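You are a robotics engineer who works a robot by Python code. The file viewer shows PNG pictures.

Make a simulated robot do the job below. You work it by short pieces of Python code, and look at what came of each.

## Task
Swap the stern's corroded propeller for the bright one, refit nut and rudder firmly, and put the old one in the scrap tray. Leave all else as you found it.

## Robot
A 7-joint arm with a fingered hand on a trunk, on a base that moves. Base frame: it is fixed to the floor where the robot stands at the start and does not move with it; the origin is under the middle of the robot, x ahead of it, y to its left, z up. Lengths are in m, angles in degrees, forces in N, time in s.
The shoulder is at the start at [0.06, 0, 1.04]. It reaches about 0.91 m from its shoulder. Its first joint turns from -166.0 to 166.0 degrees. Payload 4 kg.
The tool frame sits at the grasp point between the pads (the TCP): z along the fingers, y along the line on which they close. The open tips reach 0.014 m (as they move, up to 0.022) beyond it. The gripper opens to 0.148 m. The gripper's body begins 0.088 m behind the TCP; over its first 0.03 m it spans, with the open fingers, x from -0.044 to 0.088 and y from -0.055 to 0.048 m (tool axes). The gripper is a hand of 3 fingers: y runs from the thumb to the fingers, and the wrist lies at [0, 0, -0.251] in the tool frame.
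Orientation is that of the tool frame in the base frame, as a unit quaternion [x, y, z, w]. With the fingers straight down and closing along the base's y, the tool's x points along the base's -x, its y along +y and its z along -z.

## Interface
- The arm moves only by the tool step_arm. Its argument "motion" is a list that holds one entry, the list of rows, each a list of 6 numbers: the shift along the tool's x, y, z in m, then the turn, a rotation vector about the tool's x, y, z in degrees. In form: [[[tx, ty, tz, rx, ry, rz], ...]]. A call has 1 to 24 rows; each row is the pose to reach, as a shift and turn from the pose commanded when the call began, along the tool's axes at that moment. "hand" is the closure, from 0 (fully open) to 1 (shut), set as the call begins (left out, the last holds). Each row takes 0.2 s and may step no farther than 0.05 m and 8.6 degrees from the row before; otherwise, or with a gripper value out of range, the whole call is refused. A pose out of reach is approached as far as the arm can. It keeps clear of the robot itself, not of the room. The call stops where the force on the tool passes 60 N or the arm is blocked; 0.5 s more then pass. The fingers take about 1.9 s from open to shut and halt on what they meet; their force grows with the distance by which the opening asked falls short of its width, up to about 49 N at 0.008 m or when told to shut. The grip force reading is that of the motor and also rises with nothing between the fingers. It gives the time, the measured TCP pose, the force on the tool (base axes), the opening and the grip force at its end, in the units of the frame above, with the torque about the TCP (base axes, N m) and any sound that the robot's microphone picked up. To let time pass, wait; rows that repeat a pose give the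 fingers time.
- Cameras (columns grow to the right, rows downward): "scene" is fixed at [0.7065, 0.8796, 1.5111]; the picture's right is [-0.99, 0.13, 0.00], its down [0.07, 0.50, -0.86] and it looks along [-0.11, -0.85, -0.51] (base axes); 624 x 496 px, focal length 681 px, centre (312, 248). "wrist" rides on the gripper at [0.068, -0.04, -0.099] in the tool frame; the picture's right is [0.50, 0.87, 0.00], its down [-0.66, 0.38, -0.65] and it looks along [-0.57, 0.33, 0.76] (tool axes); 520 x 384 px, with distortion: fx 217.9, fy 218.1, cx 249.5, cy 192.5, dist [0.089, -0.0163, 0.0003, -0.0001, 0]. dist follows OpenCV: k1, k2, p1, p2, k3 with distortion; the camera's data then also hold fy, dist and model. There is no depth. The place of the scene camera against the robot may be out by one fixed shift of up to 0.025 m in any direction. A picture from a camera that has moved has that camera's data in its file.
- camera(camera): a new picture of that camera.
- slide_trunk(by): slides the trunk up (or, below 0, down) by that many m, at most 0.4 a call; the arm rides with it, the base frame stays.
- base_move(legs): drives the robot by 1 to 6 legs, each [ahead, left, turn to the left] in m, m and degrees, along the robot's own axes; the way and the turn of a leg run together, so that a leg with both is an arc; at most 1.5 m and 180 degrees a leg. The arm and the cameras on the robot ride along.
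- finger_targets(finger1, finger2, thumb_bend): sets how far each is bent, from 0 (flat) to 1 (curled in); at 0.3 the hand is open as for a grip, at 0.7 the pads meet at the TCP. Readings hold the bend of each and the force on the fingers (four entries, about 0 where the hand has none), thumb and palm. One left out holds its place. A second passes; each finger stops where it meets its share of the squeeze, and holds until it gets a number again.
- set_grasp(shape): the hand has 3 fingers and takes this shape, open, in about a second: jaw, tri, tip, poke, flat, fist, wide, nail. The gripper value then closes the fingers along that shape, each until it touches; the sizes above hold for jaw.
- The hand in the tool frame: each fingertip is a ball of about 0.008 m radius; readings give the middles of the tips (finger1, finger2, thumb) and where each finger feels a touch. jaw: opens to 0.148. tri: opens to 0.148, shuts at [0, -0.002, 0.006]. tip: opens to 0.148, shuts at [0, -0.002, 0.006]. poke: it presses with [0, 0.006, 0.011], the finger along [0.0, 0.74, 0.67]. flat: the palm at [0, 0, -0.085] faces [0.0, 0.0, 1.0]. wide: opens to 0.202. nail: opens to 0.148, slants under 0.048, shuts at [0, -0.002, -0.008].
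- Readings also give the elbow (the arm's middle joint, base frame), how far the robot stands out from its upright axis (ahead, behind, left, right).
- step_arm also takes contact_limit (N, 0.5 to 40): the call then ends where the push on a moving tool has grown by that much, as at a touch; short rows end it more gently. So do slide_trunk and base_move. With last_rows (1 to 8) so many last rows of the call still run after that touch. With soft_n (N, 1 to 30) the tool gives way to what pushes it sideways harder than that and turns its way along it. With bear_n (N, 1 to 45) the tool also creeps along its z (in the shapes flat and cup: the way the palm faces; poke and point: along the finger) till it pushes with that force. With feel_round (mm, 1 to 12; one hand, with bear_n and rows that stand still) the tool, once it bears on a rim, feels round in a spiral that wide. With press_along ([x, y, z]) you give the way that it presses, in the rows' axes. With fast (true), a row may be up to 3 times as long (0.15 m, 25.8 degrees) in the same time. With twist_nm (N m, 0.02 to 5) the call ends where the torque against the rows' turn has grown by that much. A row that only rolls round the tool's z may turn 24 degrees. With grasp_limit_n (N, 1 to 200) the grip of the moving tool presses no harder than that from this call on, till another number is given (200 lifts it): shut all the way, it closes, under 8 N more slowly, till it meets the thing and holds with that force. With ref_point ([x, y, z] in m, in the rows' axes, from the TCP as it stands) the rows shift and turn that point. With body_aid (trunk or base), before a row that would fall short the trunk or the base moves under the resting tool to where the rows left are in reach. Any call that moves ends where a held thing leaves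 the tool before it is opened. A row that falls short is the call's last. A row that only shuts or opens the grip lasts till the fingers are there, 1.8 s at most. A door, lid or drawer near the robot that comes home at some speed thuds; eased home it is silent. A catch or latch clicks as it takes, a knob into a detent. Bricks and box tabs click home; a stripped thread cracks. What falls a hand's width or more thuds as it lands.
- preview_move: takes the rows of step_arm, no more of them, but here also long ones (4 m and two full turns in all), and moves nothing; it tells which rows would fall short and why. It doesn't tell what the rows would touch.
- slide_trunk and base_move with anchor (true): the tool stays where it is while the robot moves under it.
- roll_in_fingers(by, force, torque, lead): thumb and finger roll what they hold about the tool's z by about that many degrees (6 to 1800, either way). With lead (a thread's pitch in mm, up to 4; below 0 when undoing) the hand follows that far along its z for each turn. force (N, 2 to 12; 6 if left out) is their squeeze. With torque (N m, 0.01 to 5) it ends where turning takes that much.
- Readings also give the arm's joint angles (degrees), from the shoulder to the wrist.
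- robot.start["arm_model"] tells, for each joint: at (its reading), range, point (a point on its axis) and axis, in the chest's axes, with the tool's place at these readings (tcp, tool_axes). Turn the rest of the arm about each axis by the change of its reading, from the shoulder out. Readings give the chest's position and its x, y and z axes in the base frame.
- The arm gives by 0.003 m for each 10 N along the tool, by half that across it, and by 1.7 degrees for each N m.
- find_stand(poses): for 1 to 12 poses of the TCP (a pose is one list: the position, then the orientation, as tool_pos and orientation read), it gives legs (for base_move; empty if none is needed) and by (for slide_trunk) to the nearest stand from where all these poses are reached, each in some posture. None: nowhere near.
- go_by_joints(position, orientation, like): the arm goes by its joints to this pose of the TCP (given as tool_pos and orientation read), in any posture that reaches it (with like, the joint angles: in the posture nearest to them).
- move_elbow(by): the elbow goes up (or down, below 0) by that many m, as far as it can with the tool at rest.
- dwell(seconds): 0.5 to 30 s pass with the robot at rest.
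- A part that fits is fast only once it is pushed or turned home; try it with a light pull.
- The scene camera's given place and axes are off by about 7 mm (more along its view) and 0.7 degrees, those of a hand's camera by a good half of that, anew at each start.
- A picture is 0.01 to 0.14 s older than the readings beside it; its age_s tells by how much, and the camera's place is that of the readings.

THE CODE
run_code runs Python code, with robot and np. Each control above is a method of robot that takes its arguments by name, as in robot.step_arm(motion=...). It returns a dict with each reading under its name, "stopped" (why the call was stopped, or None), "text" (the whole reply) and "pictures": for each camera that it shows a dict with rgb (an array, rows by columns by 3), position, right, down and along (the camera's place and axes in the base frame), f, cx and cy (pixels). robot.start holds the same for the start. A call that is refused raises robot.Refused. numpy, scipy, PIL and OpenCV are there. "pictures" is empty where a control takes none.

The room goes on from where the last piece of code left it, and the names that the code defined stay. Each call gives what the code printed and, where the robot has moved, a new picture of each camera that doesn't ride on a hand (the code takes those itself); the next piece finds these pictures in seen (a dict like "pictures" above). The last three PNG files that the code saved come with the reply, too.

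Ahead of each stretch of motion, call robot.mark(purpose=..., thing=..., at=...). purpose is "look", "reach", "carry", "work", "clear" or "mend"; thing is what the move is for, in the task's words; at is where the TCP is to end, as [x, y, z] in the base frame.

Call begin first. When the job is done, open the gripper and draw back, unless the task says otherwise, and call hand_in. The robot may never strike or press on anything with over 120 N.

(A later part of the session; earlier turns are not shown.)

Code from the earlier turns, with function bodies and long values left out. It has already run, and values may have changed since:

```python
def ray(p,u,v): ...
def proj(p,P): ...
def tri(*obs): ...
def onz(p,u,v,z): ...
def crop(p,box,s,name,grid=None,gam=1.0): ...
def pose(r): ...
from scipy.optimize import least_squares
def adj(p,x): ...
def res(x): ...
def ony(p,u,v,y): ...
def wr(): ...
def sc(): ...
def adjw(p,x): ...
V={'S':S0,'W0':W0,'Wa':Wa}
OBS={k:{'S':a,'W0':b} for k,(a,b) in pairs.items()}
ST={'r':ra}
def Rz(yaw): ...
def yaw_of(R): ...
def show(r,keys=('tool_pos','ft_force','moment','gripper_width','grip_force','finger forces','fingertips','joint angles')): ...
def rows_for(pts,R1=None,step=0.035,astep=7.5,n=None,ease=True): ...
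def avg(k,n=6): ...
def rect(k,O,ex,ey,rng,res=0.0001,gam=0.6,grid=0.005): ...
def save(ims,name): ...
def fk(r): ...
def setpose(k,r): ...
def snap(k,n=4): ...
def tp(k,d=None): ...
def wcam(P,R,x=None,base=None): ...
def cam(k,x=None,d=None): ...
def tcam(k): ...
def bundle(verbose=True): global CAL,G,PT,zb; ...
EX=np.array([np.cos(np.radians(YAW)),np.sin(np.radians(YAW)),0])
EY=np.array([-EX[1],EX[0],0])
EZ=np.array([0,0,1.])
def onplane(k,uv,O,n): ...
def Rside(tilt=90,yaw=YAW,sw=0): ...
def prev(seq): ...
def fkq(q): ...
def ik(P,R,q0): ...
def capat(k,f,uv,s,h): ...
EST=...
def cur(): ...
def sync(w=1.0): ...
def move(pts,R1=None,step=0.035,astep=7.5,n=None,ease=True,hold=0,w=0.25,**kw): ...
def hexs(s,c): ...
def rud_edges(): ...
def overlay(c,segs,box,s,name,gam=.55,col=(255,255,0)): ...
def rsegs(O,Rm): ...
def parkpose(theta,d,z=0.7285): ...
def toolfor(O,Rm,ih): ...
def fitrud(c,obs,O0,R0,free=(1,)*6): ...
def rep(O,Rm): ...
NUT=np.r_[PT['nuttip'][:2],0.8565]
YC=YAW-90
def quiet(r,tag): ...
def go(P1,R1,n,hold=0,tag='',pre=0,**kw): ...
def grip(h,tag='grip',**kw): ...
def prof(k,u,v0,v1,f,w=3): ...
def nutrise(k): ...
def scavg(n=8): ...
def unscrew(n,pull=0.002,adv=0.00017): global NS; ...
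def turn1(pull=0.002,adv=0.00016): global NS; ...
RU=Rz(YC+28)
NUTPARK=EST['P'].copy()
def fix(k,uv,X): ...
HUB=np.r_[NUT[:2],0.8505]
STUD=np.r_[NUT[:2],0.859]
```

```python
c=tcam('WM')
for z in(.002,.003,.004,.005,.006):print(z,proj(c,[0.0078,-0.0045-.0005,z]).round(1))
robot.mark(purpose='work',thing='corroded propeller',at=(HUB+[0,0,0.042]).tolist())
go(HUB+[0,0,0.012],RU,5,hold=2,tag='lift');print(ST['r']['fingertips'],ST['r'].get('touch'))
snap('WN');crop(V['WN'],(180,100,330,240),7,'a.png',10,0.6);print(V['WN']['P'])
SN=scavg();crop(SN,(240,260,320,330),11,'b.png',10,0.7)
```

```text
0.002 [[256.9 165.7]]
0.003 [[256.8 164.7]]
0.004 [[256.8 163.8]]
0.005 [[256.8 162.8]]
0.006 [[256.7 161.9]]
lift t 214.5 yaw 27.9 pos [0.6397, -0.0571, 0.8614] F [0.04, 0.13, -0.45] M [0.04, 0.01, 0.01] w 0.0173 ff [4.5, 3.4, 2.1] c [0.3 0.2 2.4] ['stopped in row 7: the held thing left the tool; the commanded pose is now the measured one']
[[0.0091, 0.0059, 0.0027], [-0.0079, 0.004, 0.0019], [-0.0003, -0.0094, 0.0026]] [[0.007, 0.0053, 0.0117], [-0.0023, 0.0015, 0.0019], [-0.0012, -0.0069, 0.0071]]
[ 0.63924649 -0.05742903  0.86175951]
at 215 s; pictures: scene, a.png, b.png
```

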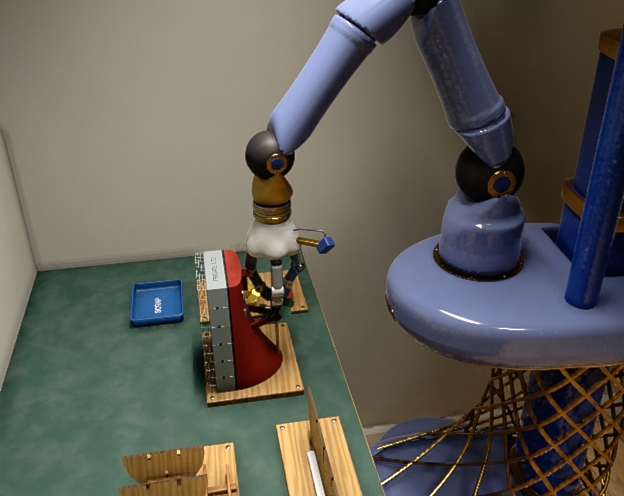

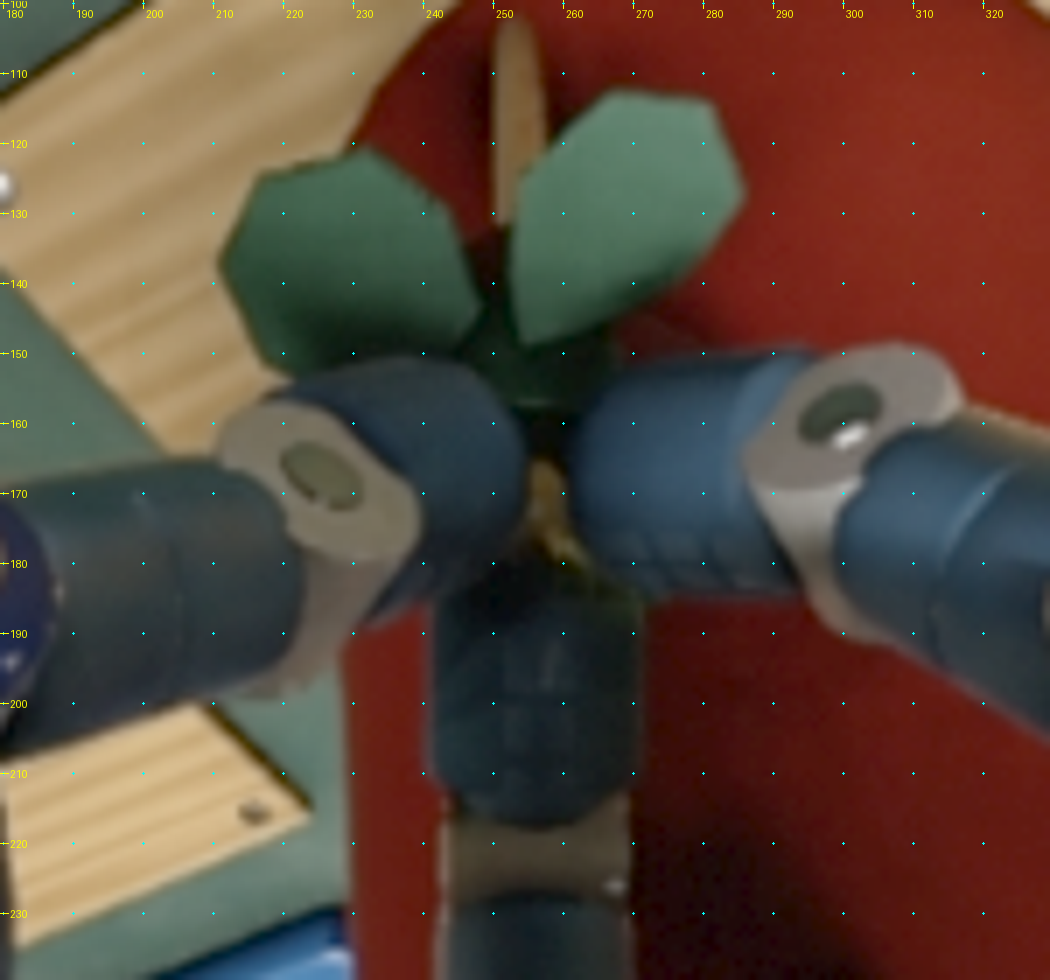

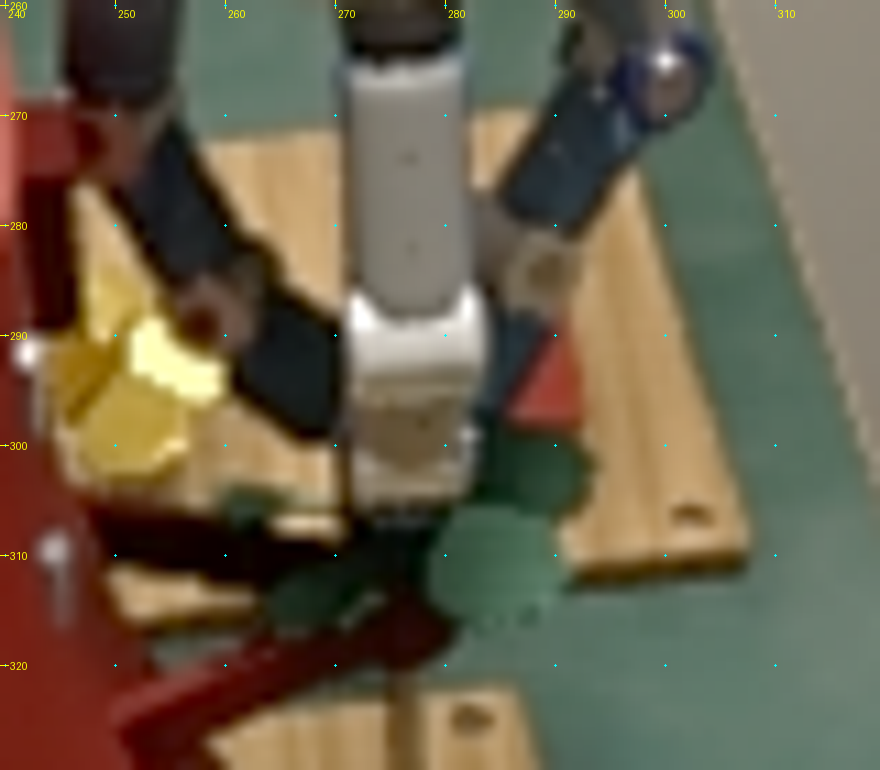

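```python
def bl(x,k,j,s,C,ph=0):
    # x: az0,beta,z0,r1,w1,r2,w2,r3,w3 ; s=+1 anticlockwise (high) side
    a=np.radians(x[0]+ph+72*k);er=np.array([np.cos(a),np.sin(a),0]);et=np.array([-er[1],er[0],0]);b=np.radians(x[1])
    return np.r_[C[:2],x[2]+C[2]]+x[3+2*j]*er+s*x[4+2*j]*(np.cos(b)*et+np.sin(b)*EZ)
ob=[('WK',1,2,1,(264.5,105.9)),('WK',1,2,-1,(277.4,107.4)),('WK',1,1,1,(252.8,116.6)),('WK',1,1,-1,(282.6,119.5)),('WK',1,0,1,(251.4,130.2)),
('WK',2,2,1,(218.8,117.4)),('WK',2,2,-1,(233.1,113.5)),('WK',2,1,1,(213.5,129.2)),('WK',2,1,-1,(243.8,121.9)),('WK',2,0,-1,(247.4,135.9)),
('Wr',1,2,1,(243.5,94.5)),('Wr',1,2,-1,(256.1,90.1)),('Wr',1,1,1,(240.1,108.5)),('Wr',1,1,-1,(268.1,98.5)),('Wr',0,2,1,(293.9,113.1)),('Wr',0,2,-1,(298.5,122.5)),('Wr',0,1,1,(282.5,113.9)),
('Wc',3,1,1,(163.5,80)),('Wc',3,2,1,(152.3,95.5))]
ob=ob[:-2]+[('Wc',2,2,1,(171.3,7.5))]
e=lambda x:np.concatenate([proj(cam(v),bl(x,k,j,s,HUB))[0]-uv for v,k,j,s,uv in ob])
f=least_squares(e,[56,30,-.013,.018,.007,.026,.009,.032,.004],x_scale=[1,1]+[.001]*7,loss='soft_l1');BX=f.x;print(BX.round(4),f.fun.round(1))
def psegs(C,ph=0):
    S=[]
    for k in range(5):
        L=[bl(BX,k,j,s,C,ph) for j,s in((0,1),(1,1),(2,1),(2,-1),(1,-1),(0,-1))]
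        S+=list(zip(L[:-1],L[1:]))
    a=np.linspace(0,2*np.pi,17)
    for r,z in((.009,0),(.009,-.018),(.0032,0)):
        L=C+np.c_[r*np.cos(a),r*np.sin(a),np.full(17,z)];S+=list(zip(L[:-1],L[1:]))
    return S
for j in range(3):print(j,(bl(BX,0,j,1,HUB)[2]).round(4),(bl(BX,0,j,-1,HUB)[2]).round(4))
overlay(cam('Wc'),psegs(HUB),(115,0,225,125),8,'a.png',.5);overlay(cam('WK'),psegs(HUB),(200,95,310,190),9,'b.png',.5)
```

```text
[56.8248 28.5225 -0.0164  0.0101  0.005   0.0242  0.0119  0.0322  0.0047] [  3.1  -0.3   0.9   0.5   1.   -1.1  -2.1   0.6   2.4   4.8  -3.6   8.1 -10.4   0.4   5.5  12.   -6.   -9.3   0.1  -2.6   3.6  -1.3   2.7  -0.2  -0.7  -0.7  -0.2   0.7   0.4   1.6  -2.1  -0.4  -0.7
  -0.7  -4.3   8.1]
0 0.8365 0.8317
1 0.8398 0.8284
2 0.8364 0.8319
at 215 s; pictures: a.png, b.png
```

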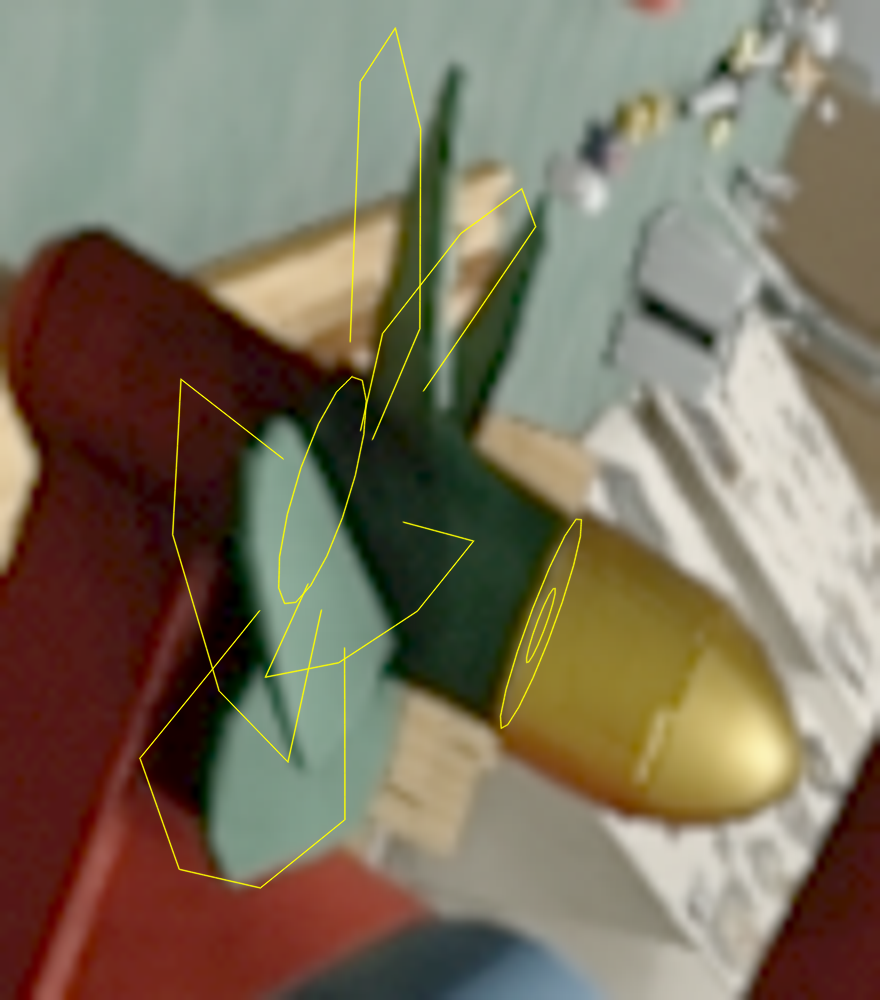

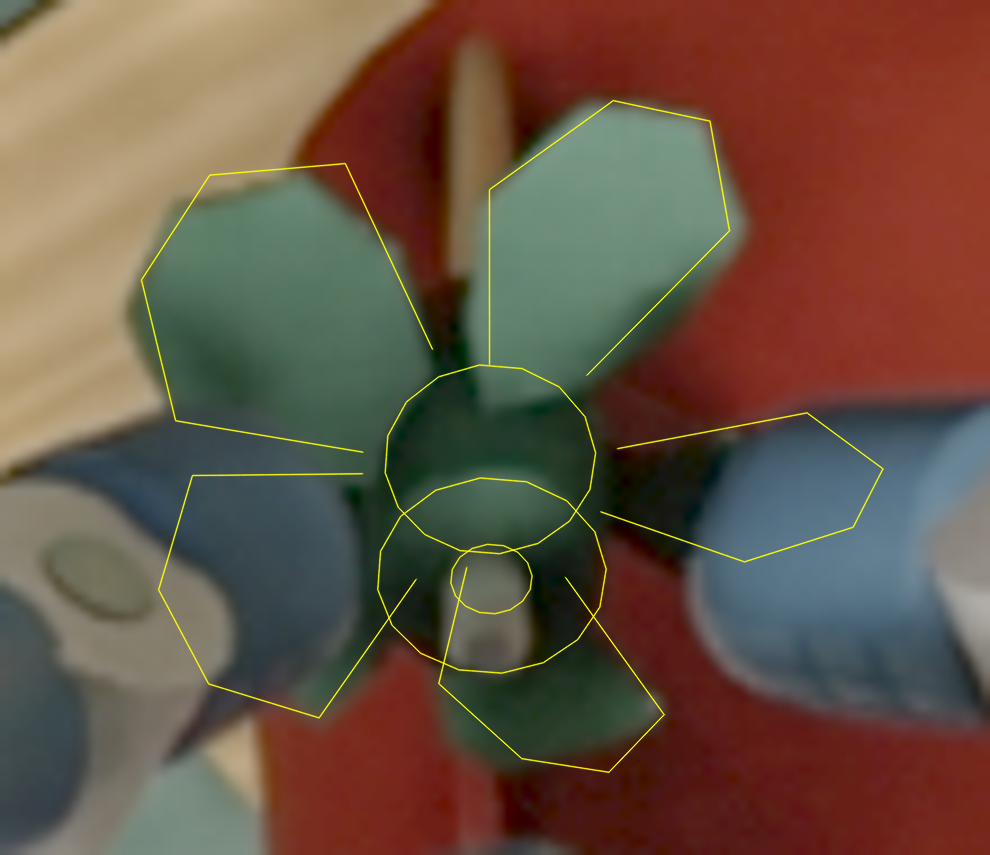

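```python
ob=[('WK',1,3,1,(264.5,105.9)),('WK',1,3,-1,(277.4,107.4)),('WK',1,2,1,(252.8,116.6)),('WK',1,2,-1,(282.6,119.5)),('WK',1,1,1,(251.4,130.2)),('WK',1,0,1,(253.8,139.5)),
('WK',2,3,-1,(218.8,117.4)),('WK',2,2,-1,(233.1,113.5)),('WK',2,3,1,(213.5,129.2)),('WK',2,1,-1,(243.8,121.9)),('WK',2,0,-1,(247.4,135.9)),
('Wr',1,3,1,(243.5,94.5)),('Wr',1,3,-1,(256.1,90.1)),('Wr',1,2,1,(240.1,108.5)),('Wr',1,2,-1,(268.1,98.5)),('Wr',0,3,1,(293.9,113.1)),('Wr',0,3,-1,(298.5,122.5)),('Wr',0,2,1,(282.5,113.9)),
('Wc',2,3,1,(171.3,7.5))]
e=lambda x:np.r_[np.concatenate([proj(cam(v),bl(x,k,j,s,HUB))[0]-uv for v,k,j,s,uv in ob])]
f=least_squares(e,[56,30,-.013,.009,.004,.017,.008,.026,.009,.032,.004],x_scale=[1,1]+[.001]*9,loss='soft_l1');BX=f.x;print(BX.round(4),f.fun.round(1))
def psegs(C,ph=0):
    S=[]
    for k in range(5):
        L=[bl(BX,k,j,s,C,ph) for j,s in((0,1),(1,1),(2,1),(3,1),(3,-1),(2,-1),(1,-1),(0,-1))]
        S+=list(zip(L[:-1],L[1:]))
    a=np.linspace(0,2*np.pi,17)
    for r,z in((.009,0),(.009,-.018),(.0032,0)):
        L=C+np.c_[r*np.cos(a),r*np.sin(a),np.full(17,z)];S+=list(zip(L[:-1],L[1:]))
    return S
for j in range(4):print(j,(bl(BX,0,j,1,HUB)[2]).round(4),(bl(BX,0,j,-1,HUB)[2]).round(4))
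overlay(cam('Wc'),psegs(HUB),(115,0,225,125),8,'a.png',.5);overlay(cam('WK'),psegs(HUB),(200,95,310,190),9,'b.png',.5)
```

```text
[59.4316 30.2152 -0.0137  0.009   0.0045  0.0164  0.0104  0.0253  0.012   0.0329  0.0049] [ 1.5 -0.1 -0.1 -0.  -0.1 -0.6 -2.4 -0.6 -1.4 -1.7 -0.6 -1.3  1.4 -1.2  1.7  0.5 -0.6 -0.6  0.   1.7  0.2  0.8  1.2 -0.3  0.6 -0.1 -2.5  0.2 -1.9 -0.1  1.   1.1 -1.1 -1.1  0.  -0.7  0.4 12.4]
0 0.8391 0.8345
1 0.8421 0.8316
2 0.8429 0.8308
3 0.8393 0.8344
at 215 s; pictures: a.png, b.png
```

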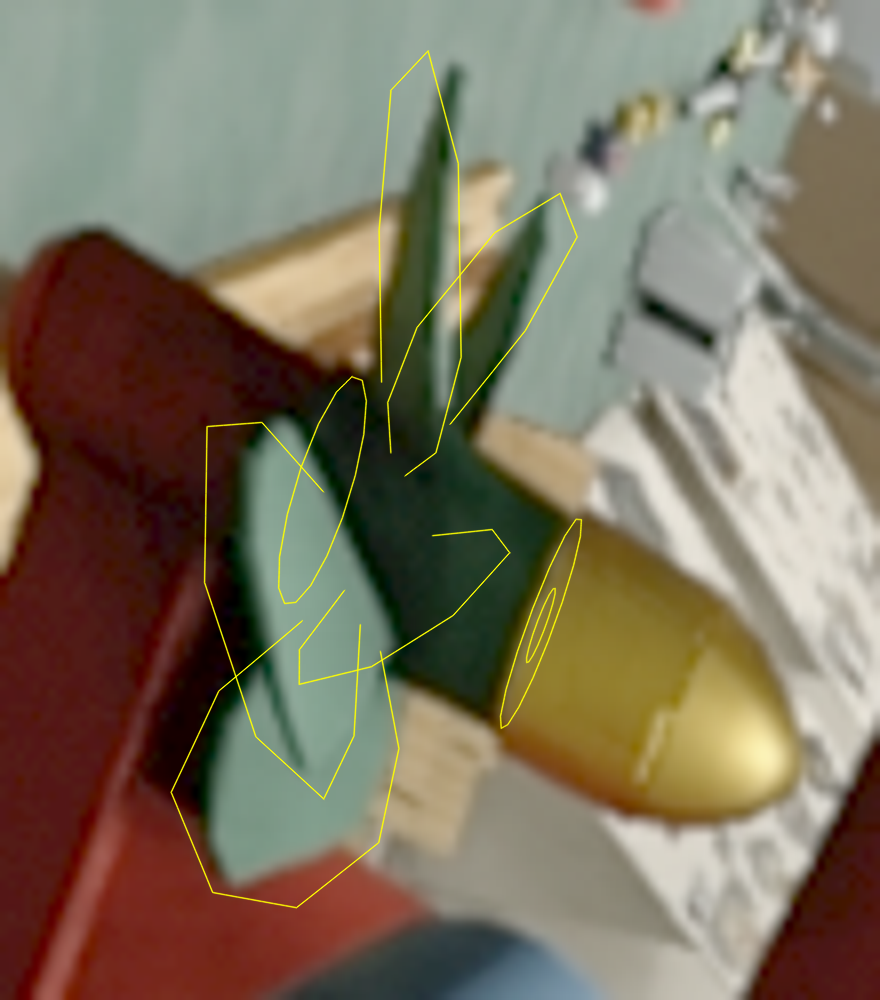

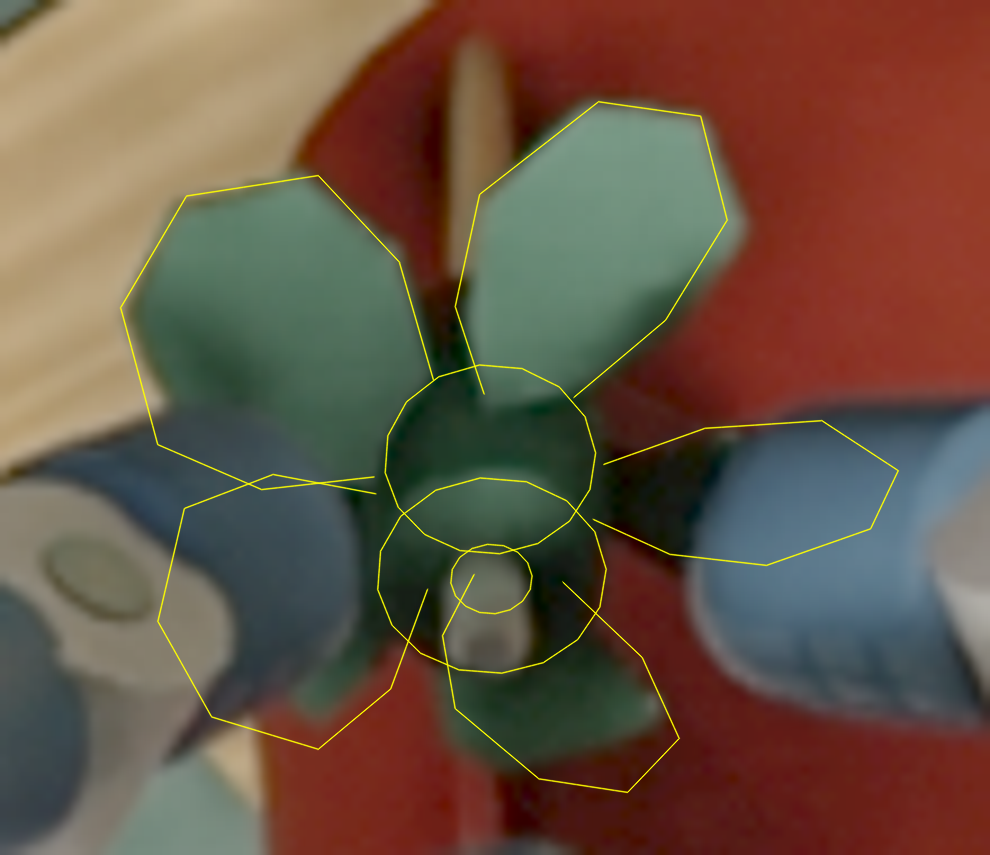

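```python
robot.mark(purpose='mend',thing='corroded propeller',at=(HUB+[0,0,0.02]).tolist())
EST['P']=tp('WN')[0].copy();EST['R']=RU.copy()
go(HUB+[0,0,0.02],Rz(YC+5),3,pre=1,tag='up',hand=0.8)
quiet(robot.set_grasp(shape='nail'),'nail')
grip(0.8,'narrow');print(ST['r']['text'])
snap('WO');crop(V['WO'],(130,60,380,260),5,'a.png',10,0.6)
SO_=scavg();crop(SO_,(230,240,320,330),10,'b.png',10,0.7)
```

```text
up t 216.2 yaw 4.8 pos [0.6373, -0.0597, 0.8699] F [0.4, 0.2, 0.1] M [0.01, 0.01, -0.01] w 0.0294 ff [0.1, 0.0, 0.0] c [-0.1 -0.4  5.9] []
nail t 217.1 yaw 5.0 pos [0.637, -0.0594, 0.8699] F [0.8, 0.2, 0.1] M [0.0, -0.04, -0.03] w 0.1379 ff [0.1, 0.1, 0.0] c [0.  0.1 6.3] []
narrow t 220.0 yaw 5.0 pos [0.637, -0.0593, 0.8699] F [0.03, 0.03, 0.02] M [0.01, -0.01, 0.0] w 0.0299 ff [0.0, 0.0, 0.0] c [ 0.2  0.  -8.1] []
time_s: 220.0
tool_pos: [0.637, -0.0593, 0.8699]
orientation: [0.658, 0.753, 0.0, 0.001]
ft_force: [-0.4, -0.7, -0.4]
mean force: [0.03, 0.03, 0.02]
moment: [0.01, -0.01, 0.0]
gripper_width: 0.0299
grip_force: 0.1
shape: nail
bend: [0.67, 0.67, 0.55]
finger forces: [0.0, 0.0, 0.0, 0.0, 0.0, 0.0]
fingertips: [[0.0202, 0.0107, -0.0085], [-0.0195, 0.0117, -0.008], [0.0, -0.0223, -0.0077]]
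joint angles: [-5.3, 17.9, 3.3, 122.7, -1.7, 39.4, 1.8]
elbow: [0.4042, -0.0965, 1.3473]
joints allow a turn about the tool's z of: [230.0, -230.0]
trunk travel left (down, up): [-0.474, 0.116]
robot x, y, heading: [0.2123, -0.1139, -0.1]
stands out: [0.481, 0.35, 0.318, 0.32]
chest position: [0.2092, -0.1113, 1.0387]
chest axes: [[1.0, -0.0034, -0.0001], [0.0034, 1.0, -0.0001], [0.0001, 0.0001, 1.0]]
at 220 s; pictures: scene, a.png, b.png
```

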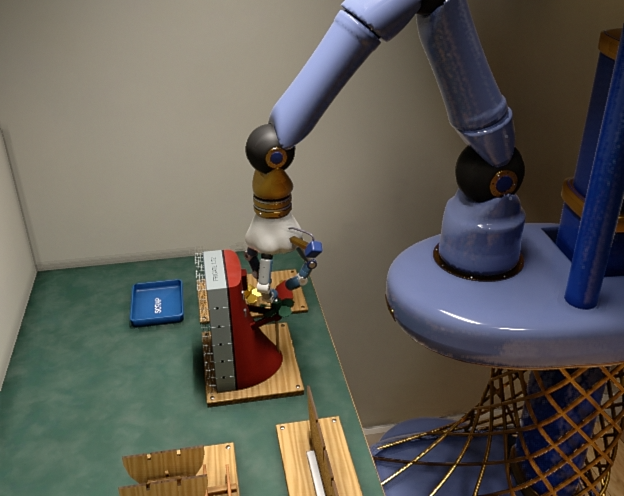

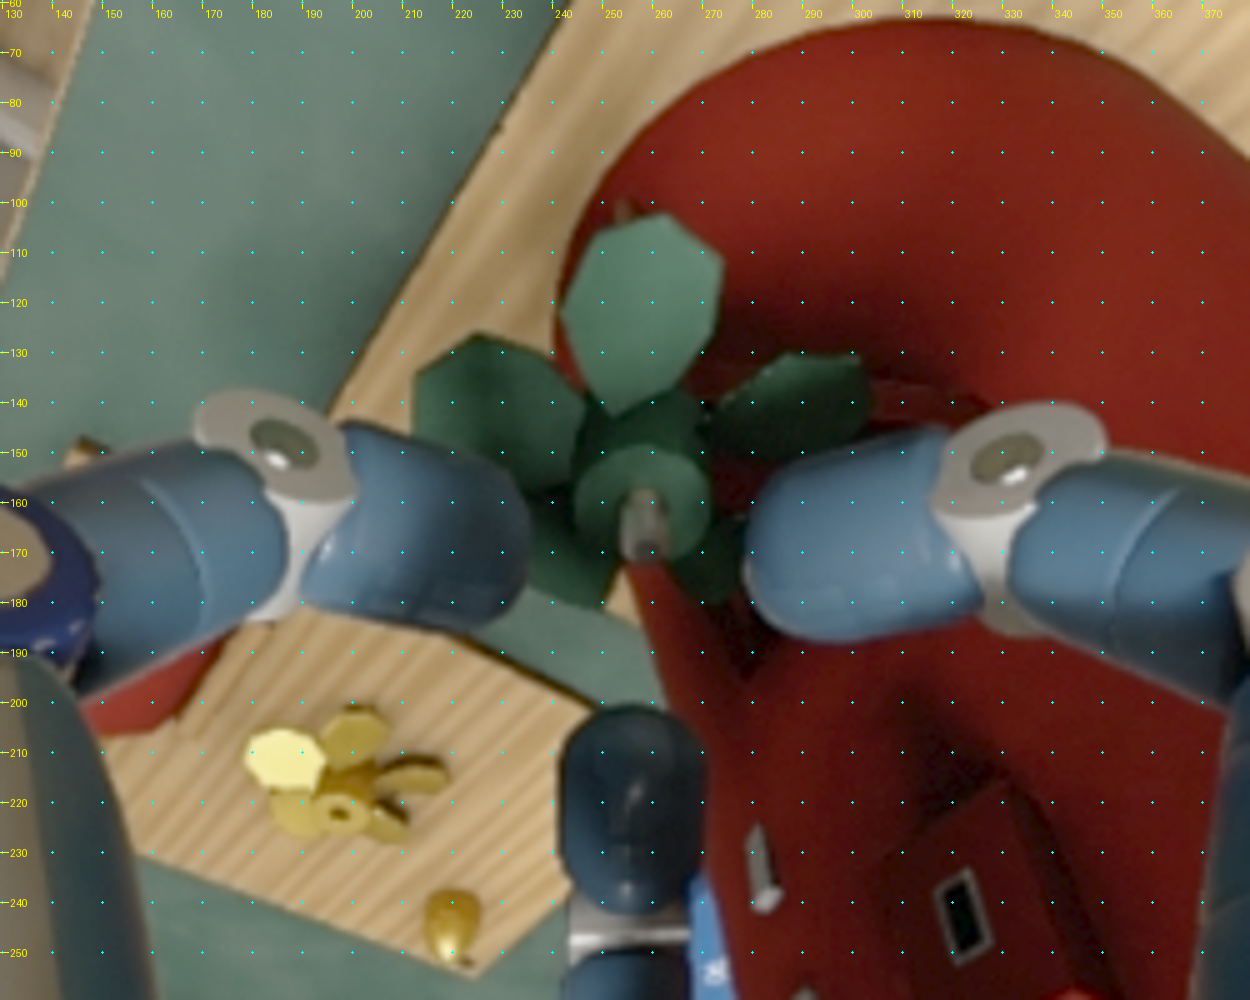

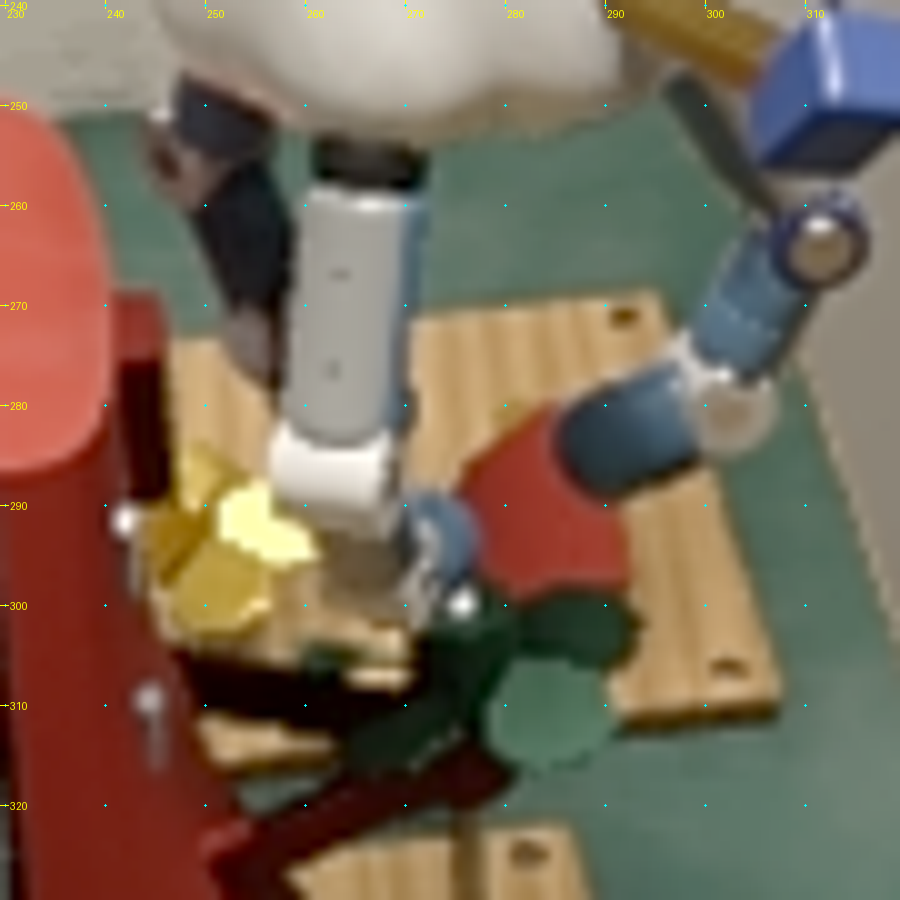

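```python
EST['P']=(fix('WO',(258,160.3),HUB)+EST['P'])/2
RH=Rz(YC+5)
robot.mark(purpose='reach',thing='corroded propeller',at=(HUB+[0,0,-0.009]).tolist())
move(HUB+[0,0,-0.003],RH,step=0.01,w=0,hand=0.83)
move(HUB+[0,0,-0.014],RH,step=0.0015,ease=False,contact_limit=2,w=0)
snap('WP');print(V['WP']['P'])
grip(0.92,grasp_limit_n=12);print(ST['r']['fingertips'],ST['r'].get('touch'))
snap('WQ');crop(V['WQ'],(180,100,330,240),7,'a.png',10,0.6);print(V['WQ']['P'])
```

```text
true pos [ 0.6381 -0.0595  0.8708] d [ 0.5 -0.3  0. ] est was [ 0.6382 -0.0581  0.8705]
t 221.0 stopped: None yaw -82.3 z-axis [-0.0013 -0.0015 -1.    ]
  tool_pos [0.6378, -0.0592, 0.8464]; ft_force [0.8, -0.9, -0.4]; moment [-0.01, 0.03, 0.02]; gripper_width 0.0251; grip_force 0.1; finger forces [0.1, 0.1, 0.0, 0.0, 0.0, 0.1]; fingertips [[0.0171, 0.0097, -0.0074], [-0.0168, 0.0105, -0.0079], [-0.0009, -0.0215, -0.0074]]; joint angles [-5.7, 21.0, 3.1, 123.6, -2.0, 35.5, 2.3]
  >> joints allow a turn about the tool's z of: [230.0, -230.0]
  meas-target mm [-0.4 -1.1 -1.1]
t 222.8 stopped: stopped in row 7: the force on the tool changed by as much as was asked; the commanded pose now lies on the row's line, as far along as the tool got yaw -82.3 z-axis [ 0.0013  0.0015 -1.    ]
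  tool_pos [0.6391, -0.0579, 0.8413]; ft_force [-0.2, 0.1, 2.4]; moment [0.01, 0.01, 0.02]; gripper_width 0.0251; grip_force 0.0; finger forces [1.5, 0.3, 0.1, 0.0, 0.0, 0.1]; fingertips [[0.018, 0.0099, -0.0079], [-0.0168, 0.0105, -0.0079], [-0.0009, -0.0215, -0.0074]]; joint angles [-5.8, 21.8, 3.1, 123.6, -2.1, 34.5, 2.5]
  >> touch: [[0.0154, 0.0047, -0.0019], [-0.0134, 0.0049, -0.001], -]
  >> joints allow a turn about the tool's z of: [230.0, -230.0]
  >> stopped in row 7: the force on the tool changed by as much as was asked; the commanded pose now lies on the row's line, as far along as the tool got
  meas-target mm [0.9 0.2 4.8]
[ 0.63847105 -0.05727232  0.84164729]
grip t 223.9 yaw 5.0 pos [0.6392, -0.0583, 0.841] F [0.67, -0.3, 0.64] M [-0.04, -0.06, -0.03] w 0.0168 ff [5.4, 6.8, 5.5] c [ 0.5  0.  -9.1] []
[[0.0134, 0.0079, -0.0096], [-0.0124, 0.0083, -0.0092], [0.0005, -0.0162, -0.0084]] [[0.0085, 0.005, -0.0076], [-0.0088, 0.0051, -0.0072], [-0.0016, -0.0105, -0.0081]]
[ 0.63861113 -0.05767525  0.84137553]
at 224 s; pictures: scene, a.png
```

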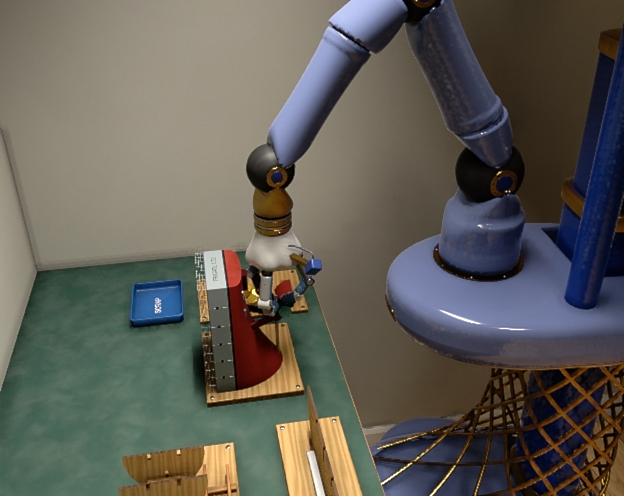

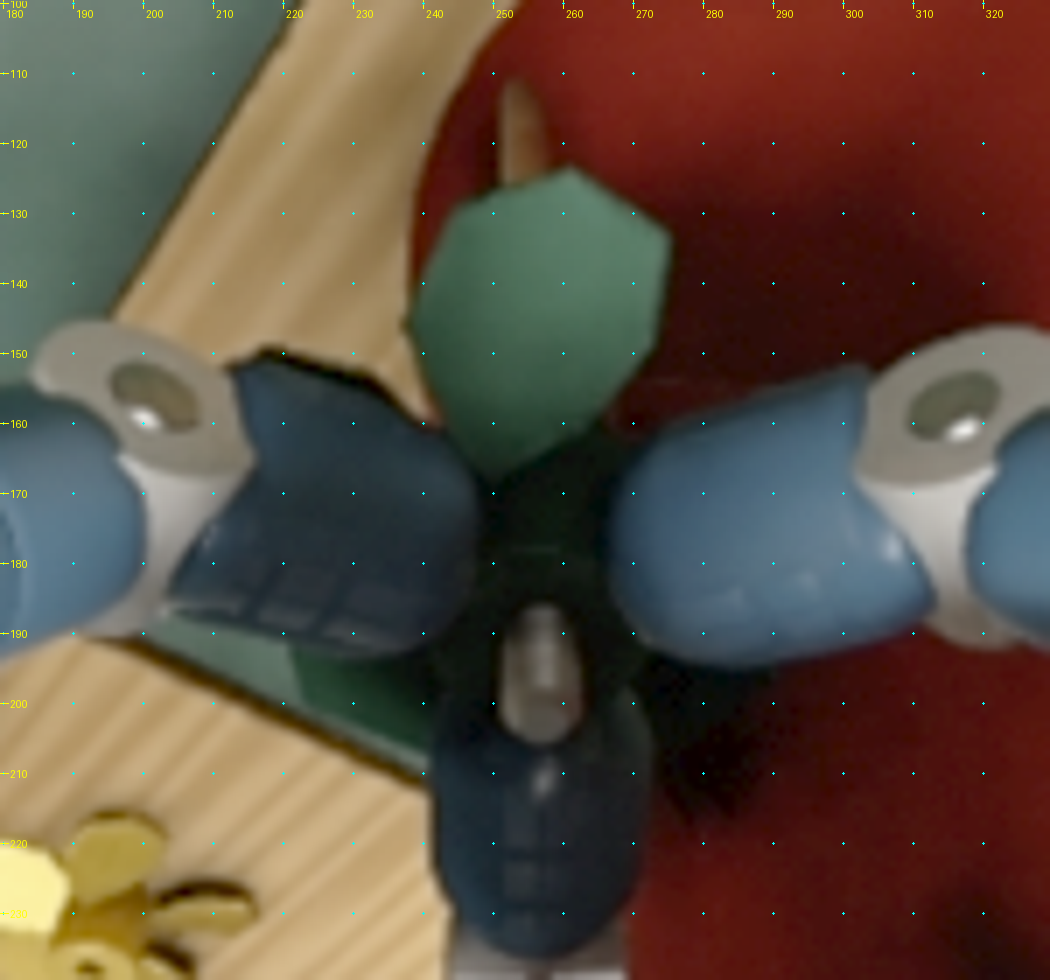

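```python
EST['P']=tp('WQ')[0].copy();G0=EST['P'].copy()
robot.mark(purpose='work',thing='corroded propeller',at=(G0+[0,0,0.04]).tolist())
go(G0+[0,0,0.005],RH,4,hold=2,tag='lift');print(ST['r']['fingertips'],ST['r'].get('touch'))
snap('WR');crop(V['WR'],(180,100,330,240),7,'a.png',10,0.6);print(V['WR']['P'])
SR=scavg();save([np.array(crop(s,(250,280,305,330),11,'b.png',10,0.7)) for s in(SO_,SR)],'b.png')
```

```text
lift t 225.3 yaw 5.0 pos [0.6385, -0.0587, 0.8468] F [0.61, -0.38, -0.39] M [-0.03, -0.02, 0.02] w 0.0167 ff [4.6, 6.4, 5.7] c [ 0.3 -0.3 -8.9] []
[[0.0127, 0.007, -0.009], [-0.0124, 0.0083, -0.0092], [0.0005, -0.0162, -0.0084]] [[0.0083, 0.0052, -0.0083], [-0.0093, 0.0043, -0.0071], [0.0, -0.0105, -0.008]]
[ 0.63860441 -0.05840204  0.84630774]
at 225 s; pictures: scene, a.png, b.png
```

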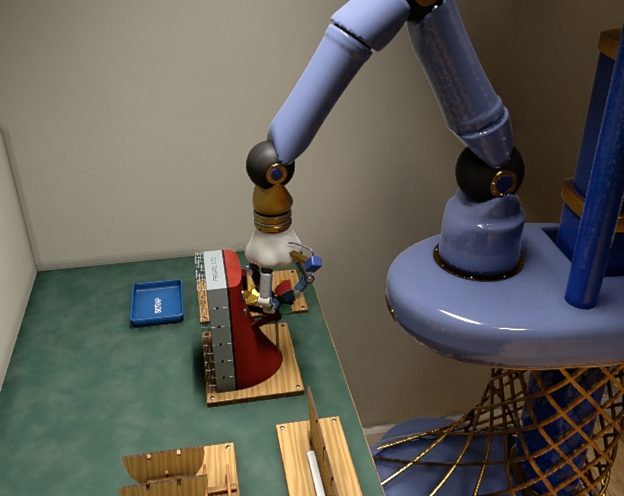

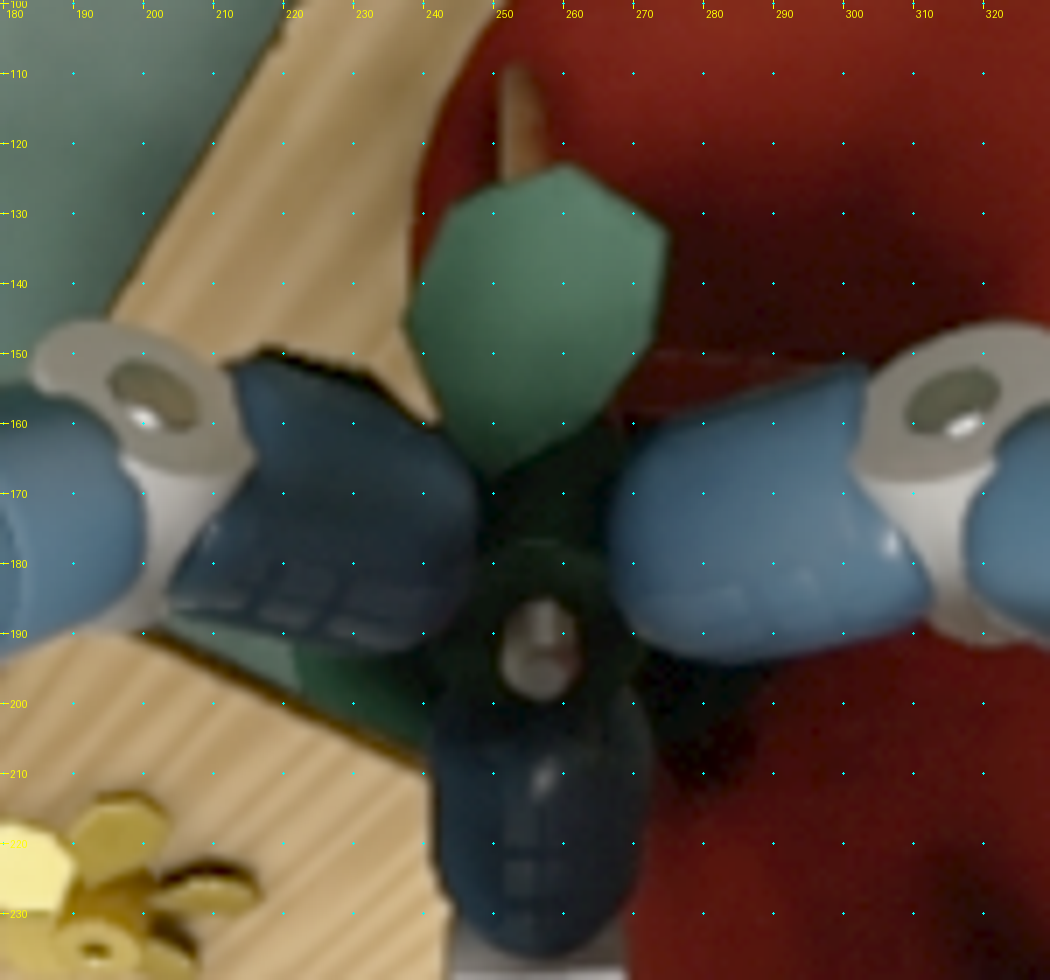

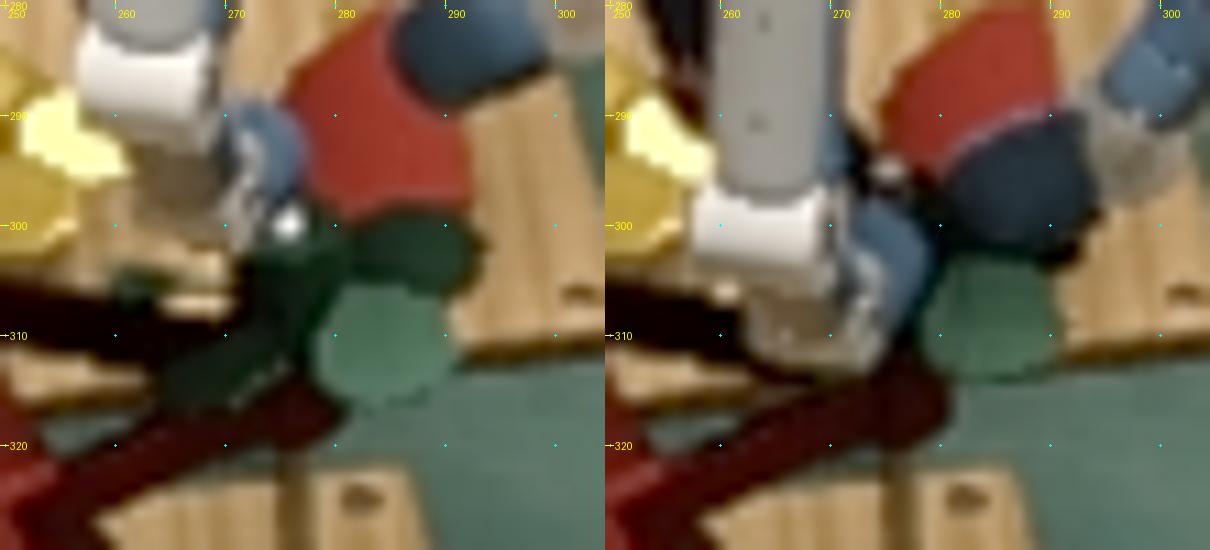

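```python
robot.mark(purpose='work',thing='corroded propeller',at=(G0+[0,0,0.036]).tolist())
move(G0+[-0.0003,0,0.036],RH,step=0.004,ease=False,contact_limit=4,w=0.2)
snap('WS');crop(V['WS'],(180,80,330,240),7,'a.png',10,0.6);print(V['WS']['P'])
SS=scavg();crop(SS,(240,265,310,335),13,'b.png',10,0.7)
save([rect(k,[.853,-.262,.735],EX,EY,(-.075,.075,-.085,.085),res=.0003,gam=.8,grid=.01) for k in('S','Wq')],'c.png')
```

```text
t 227.4 stopped: None yaw -82.3 z-axis [ 0.0015 -0.0013 -1.    ]
  tool_pos [0.6381, -0.0574, 0.8776]; ft_force [0.8, 0.1, 0.5]; moment [-0.02, 0.0, 0.02]; gripper_width 0.0159; grip_force 11.6; finger forces [7.9, 9.6, 0.1, 0.0, 9.8, 0.0]; fingertips [[0.0127, 0.007, -0.009], [-0.0124, 0.0083, -0.0092], [-0.0007, -0.015, -0.0089]]; joint angles [-5.5, 17.1, 3.4, 122.4, -1.6, 40.5, 2.1]
  >> touch: [[0.0077, 0.0052, -0.0058], [-0.0086, 0.0054, -0.0048], [-0.0008, -0.0099, -0.0063]]
  >> joints allow a turn about the tool's z of: [230.0, -230.0]
  meas-target mm [-0.2  0.3  0.2]
[ 0.6379322  -0.057585    0.87734194]
at 227 s; pictures: scene, a.png, b.png, c.png
```

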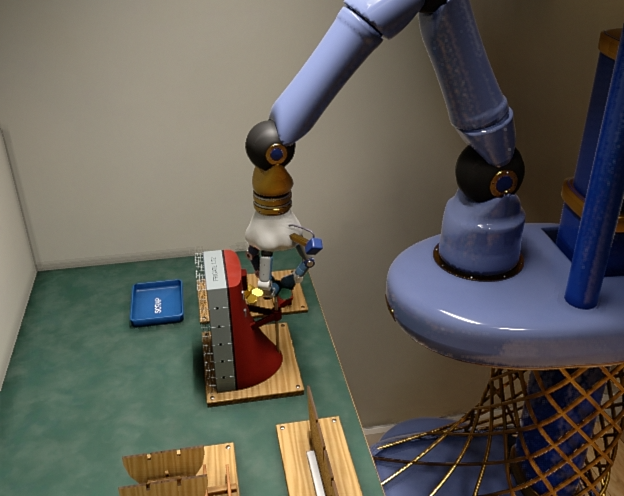

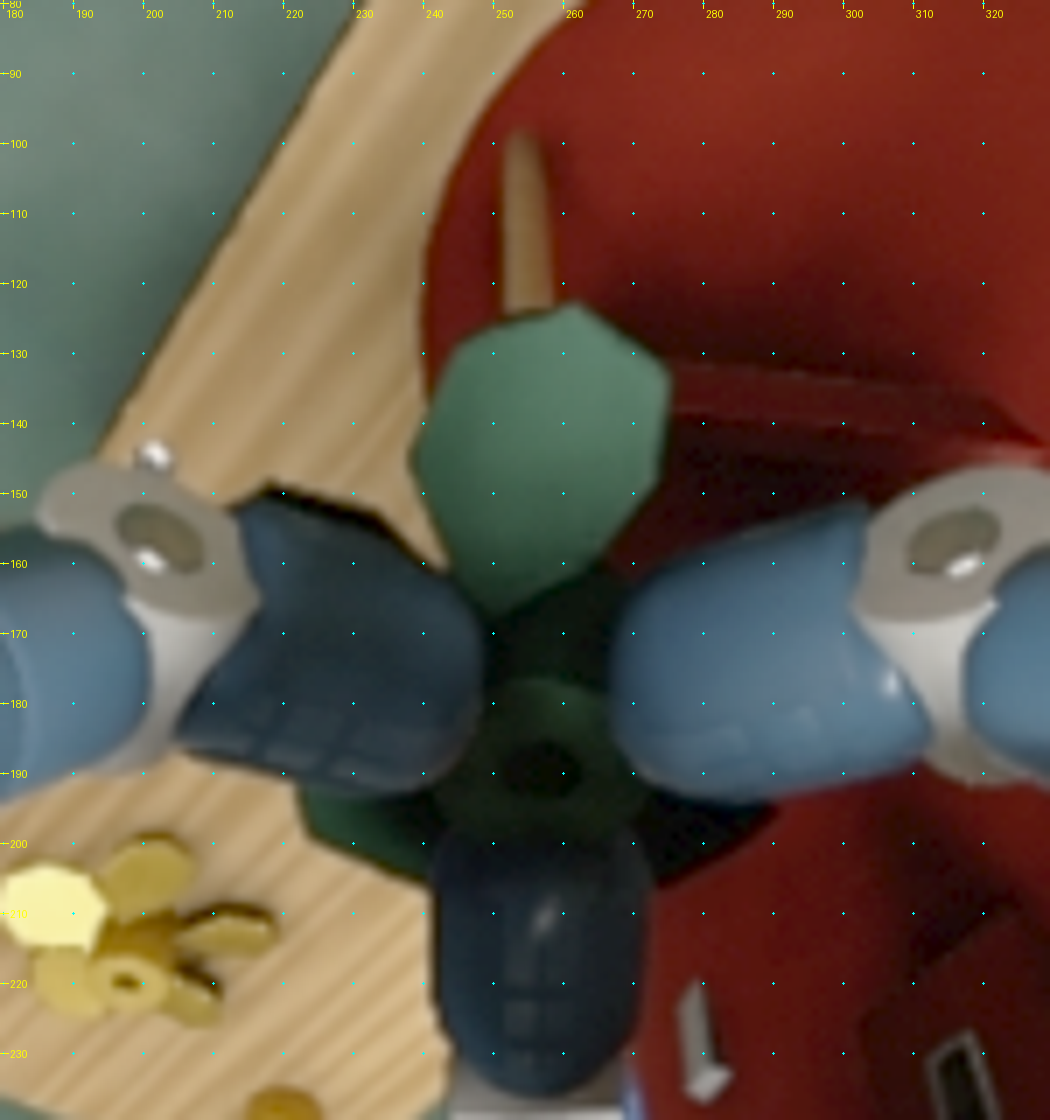

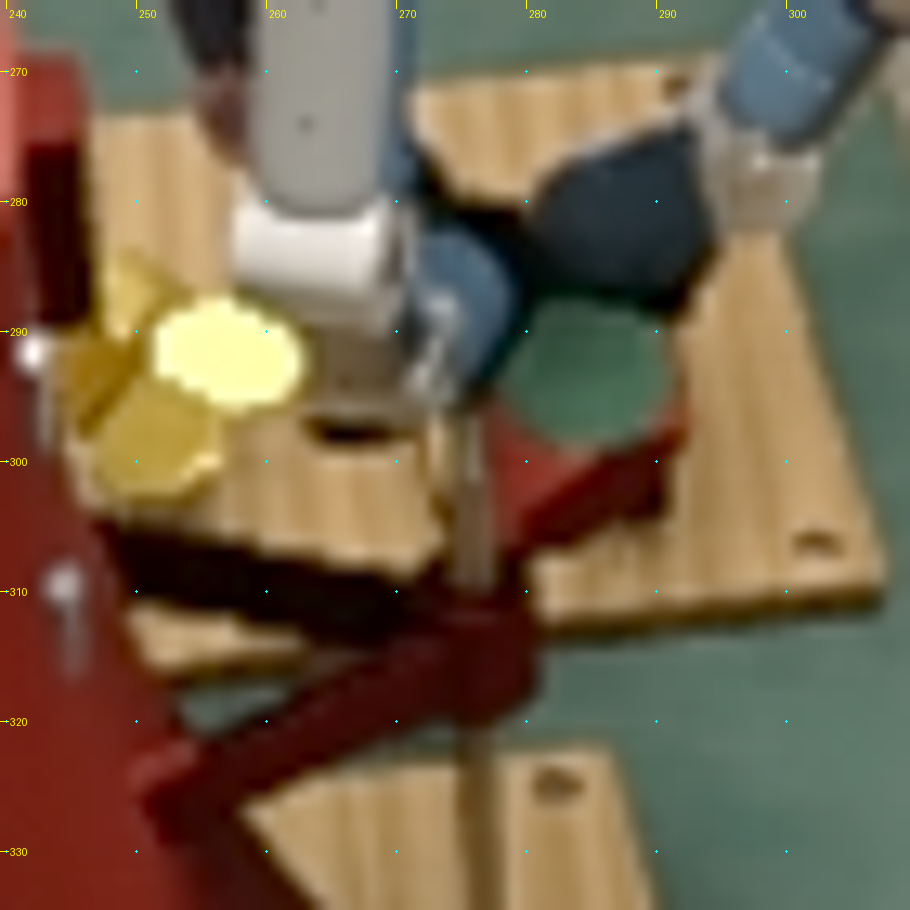

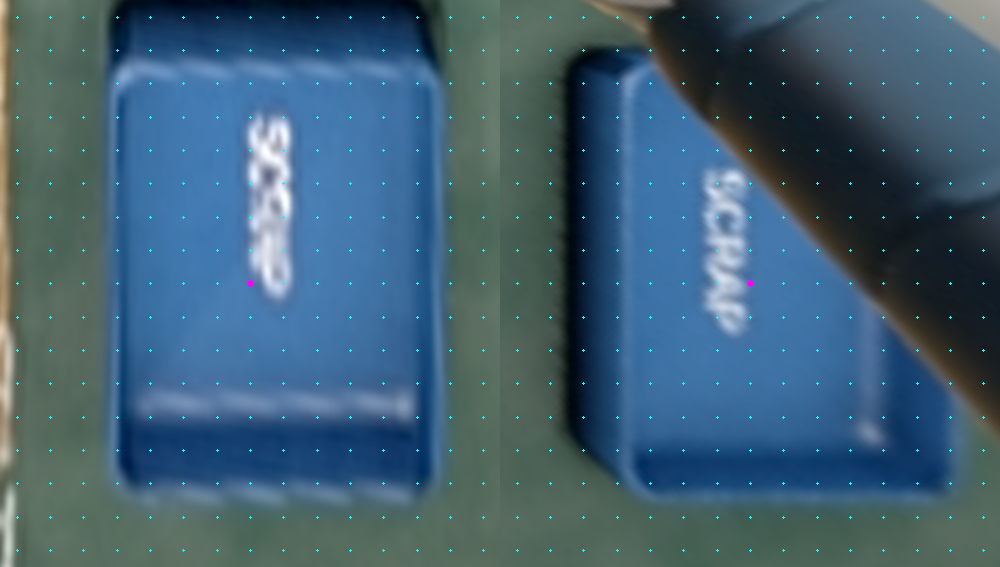

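```python
TR=np.array([0.860,-0.260,0.722])
robot.mark(purpose='carry',thing='corroded propeller',at=(TR+[0,0,0.009]).tolist())
move([[0.634,-0.10,0.887],[0.665,-0.18,0.88],[0.79,-0.245,0.815],TR+[0,0,0.02]],RH,step=0.03)
snap('WT');crop(V['WT'],(60,40,460,300),3,'a.png',20,0.7)
move(TR+[0,0,0.002],RH,step=0.002,ease=False,contact_limit=2)
snap('WU');crop(V['WU'],(60,40,460,300),3,'b.png',20,0.7)
```

```text
t 231.3 stopped: None yaw -82.3 z-axis [-0.0013 -0.0015 -1.    ]
  tool_pos [0.8602, -0.2622, 0.7428]; ft_force [0.7, 0.4, 0.1]; moment [-0.01, -0.01, 0.0]; gripper_width 0.0155; grip_force 12.3; finger forces [7.6, 10.7, 0.0, 0.1, 10.2, 0.1]; fingertips [[0.0121, 0.0076, -0.0082], [-0.0138, 0.0068, -0.0084], [-0.0007, -0.015, -0.0089]]; joint angles [13.6, 65.7, -1.1, 58.4, 1.1, 55.9, -22.5]
  >> touch: [[0.0071, 0.0046, -0.0061], [-0.0093, 0.0053, -0.0048], [-0.0016, -0.0098, -0.0051]]
  >> joints allow a turn about the tool's z of: [220.0, -170.0]
  meas-target mm [ 0.2 -2.2  0.8]
t 233.2 stopped: stopped in row 7: the force on the tool changed by as much as was asked; the commanded pose now lies on the row's line, as far along as the tool got yaw -82.3 z-axis [ 0.0002 -0.0028 -1.    ]
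  tool_pos [0.8592, -0.2598, 0.7333]; ft_force [0.2, -0.2, 1.0]; moment [0.0, 0.01, 0.01]; gripper_width 0.0156; grip_force 12.1; finger forces [8.5, 9.9, 0.1, 0.1, 10.5, 0.0]; fingertips [[0.0135, 0.0073, -0.0094], [-0.0138, 0.0068, -0.0084], [-0.0007, -0.015, -0.0089]]; joint angles [13.5, 66.4, -1.0, 58.8, 1.1, 54.8, -22.4]
  >> touch: [[0.008, 0.0051, -0.0058], [-0.0092, 0.0035, -0.0059], [-0.0012, -0.0103, -0.0065]]
  >> joints allow a turn about the tool's z of: [220.0, -170.0]
  >> stopped in row 7: the force on the tool changed by as much as was asked; the commanded pose now lies on the row's line, as far along as the tool got
  meas-target mm [-0.8  0.2  9.3]
at 233 s; pictures: scene, a.png, b.png
```

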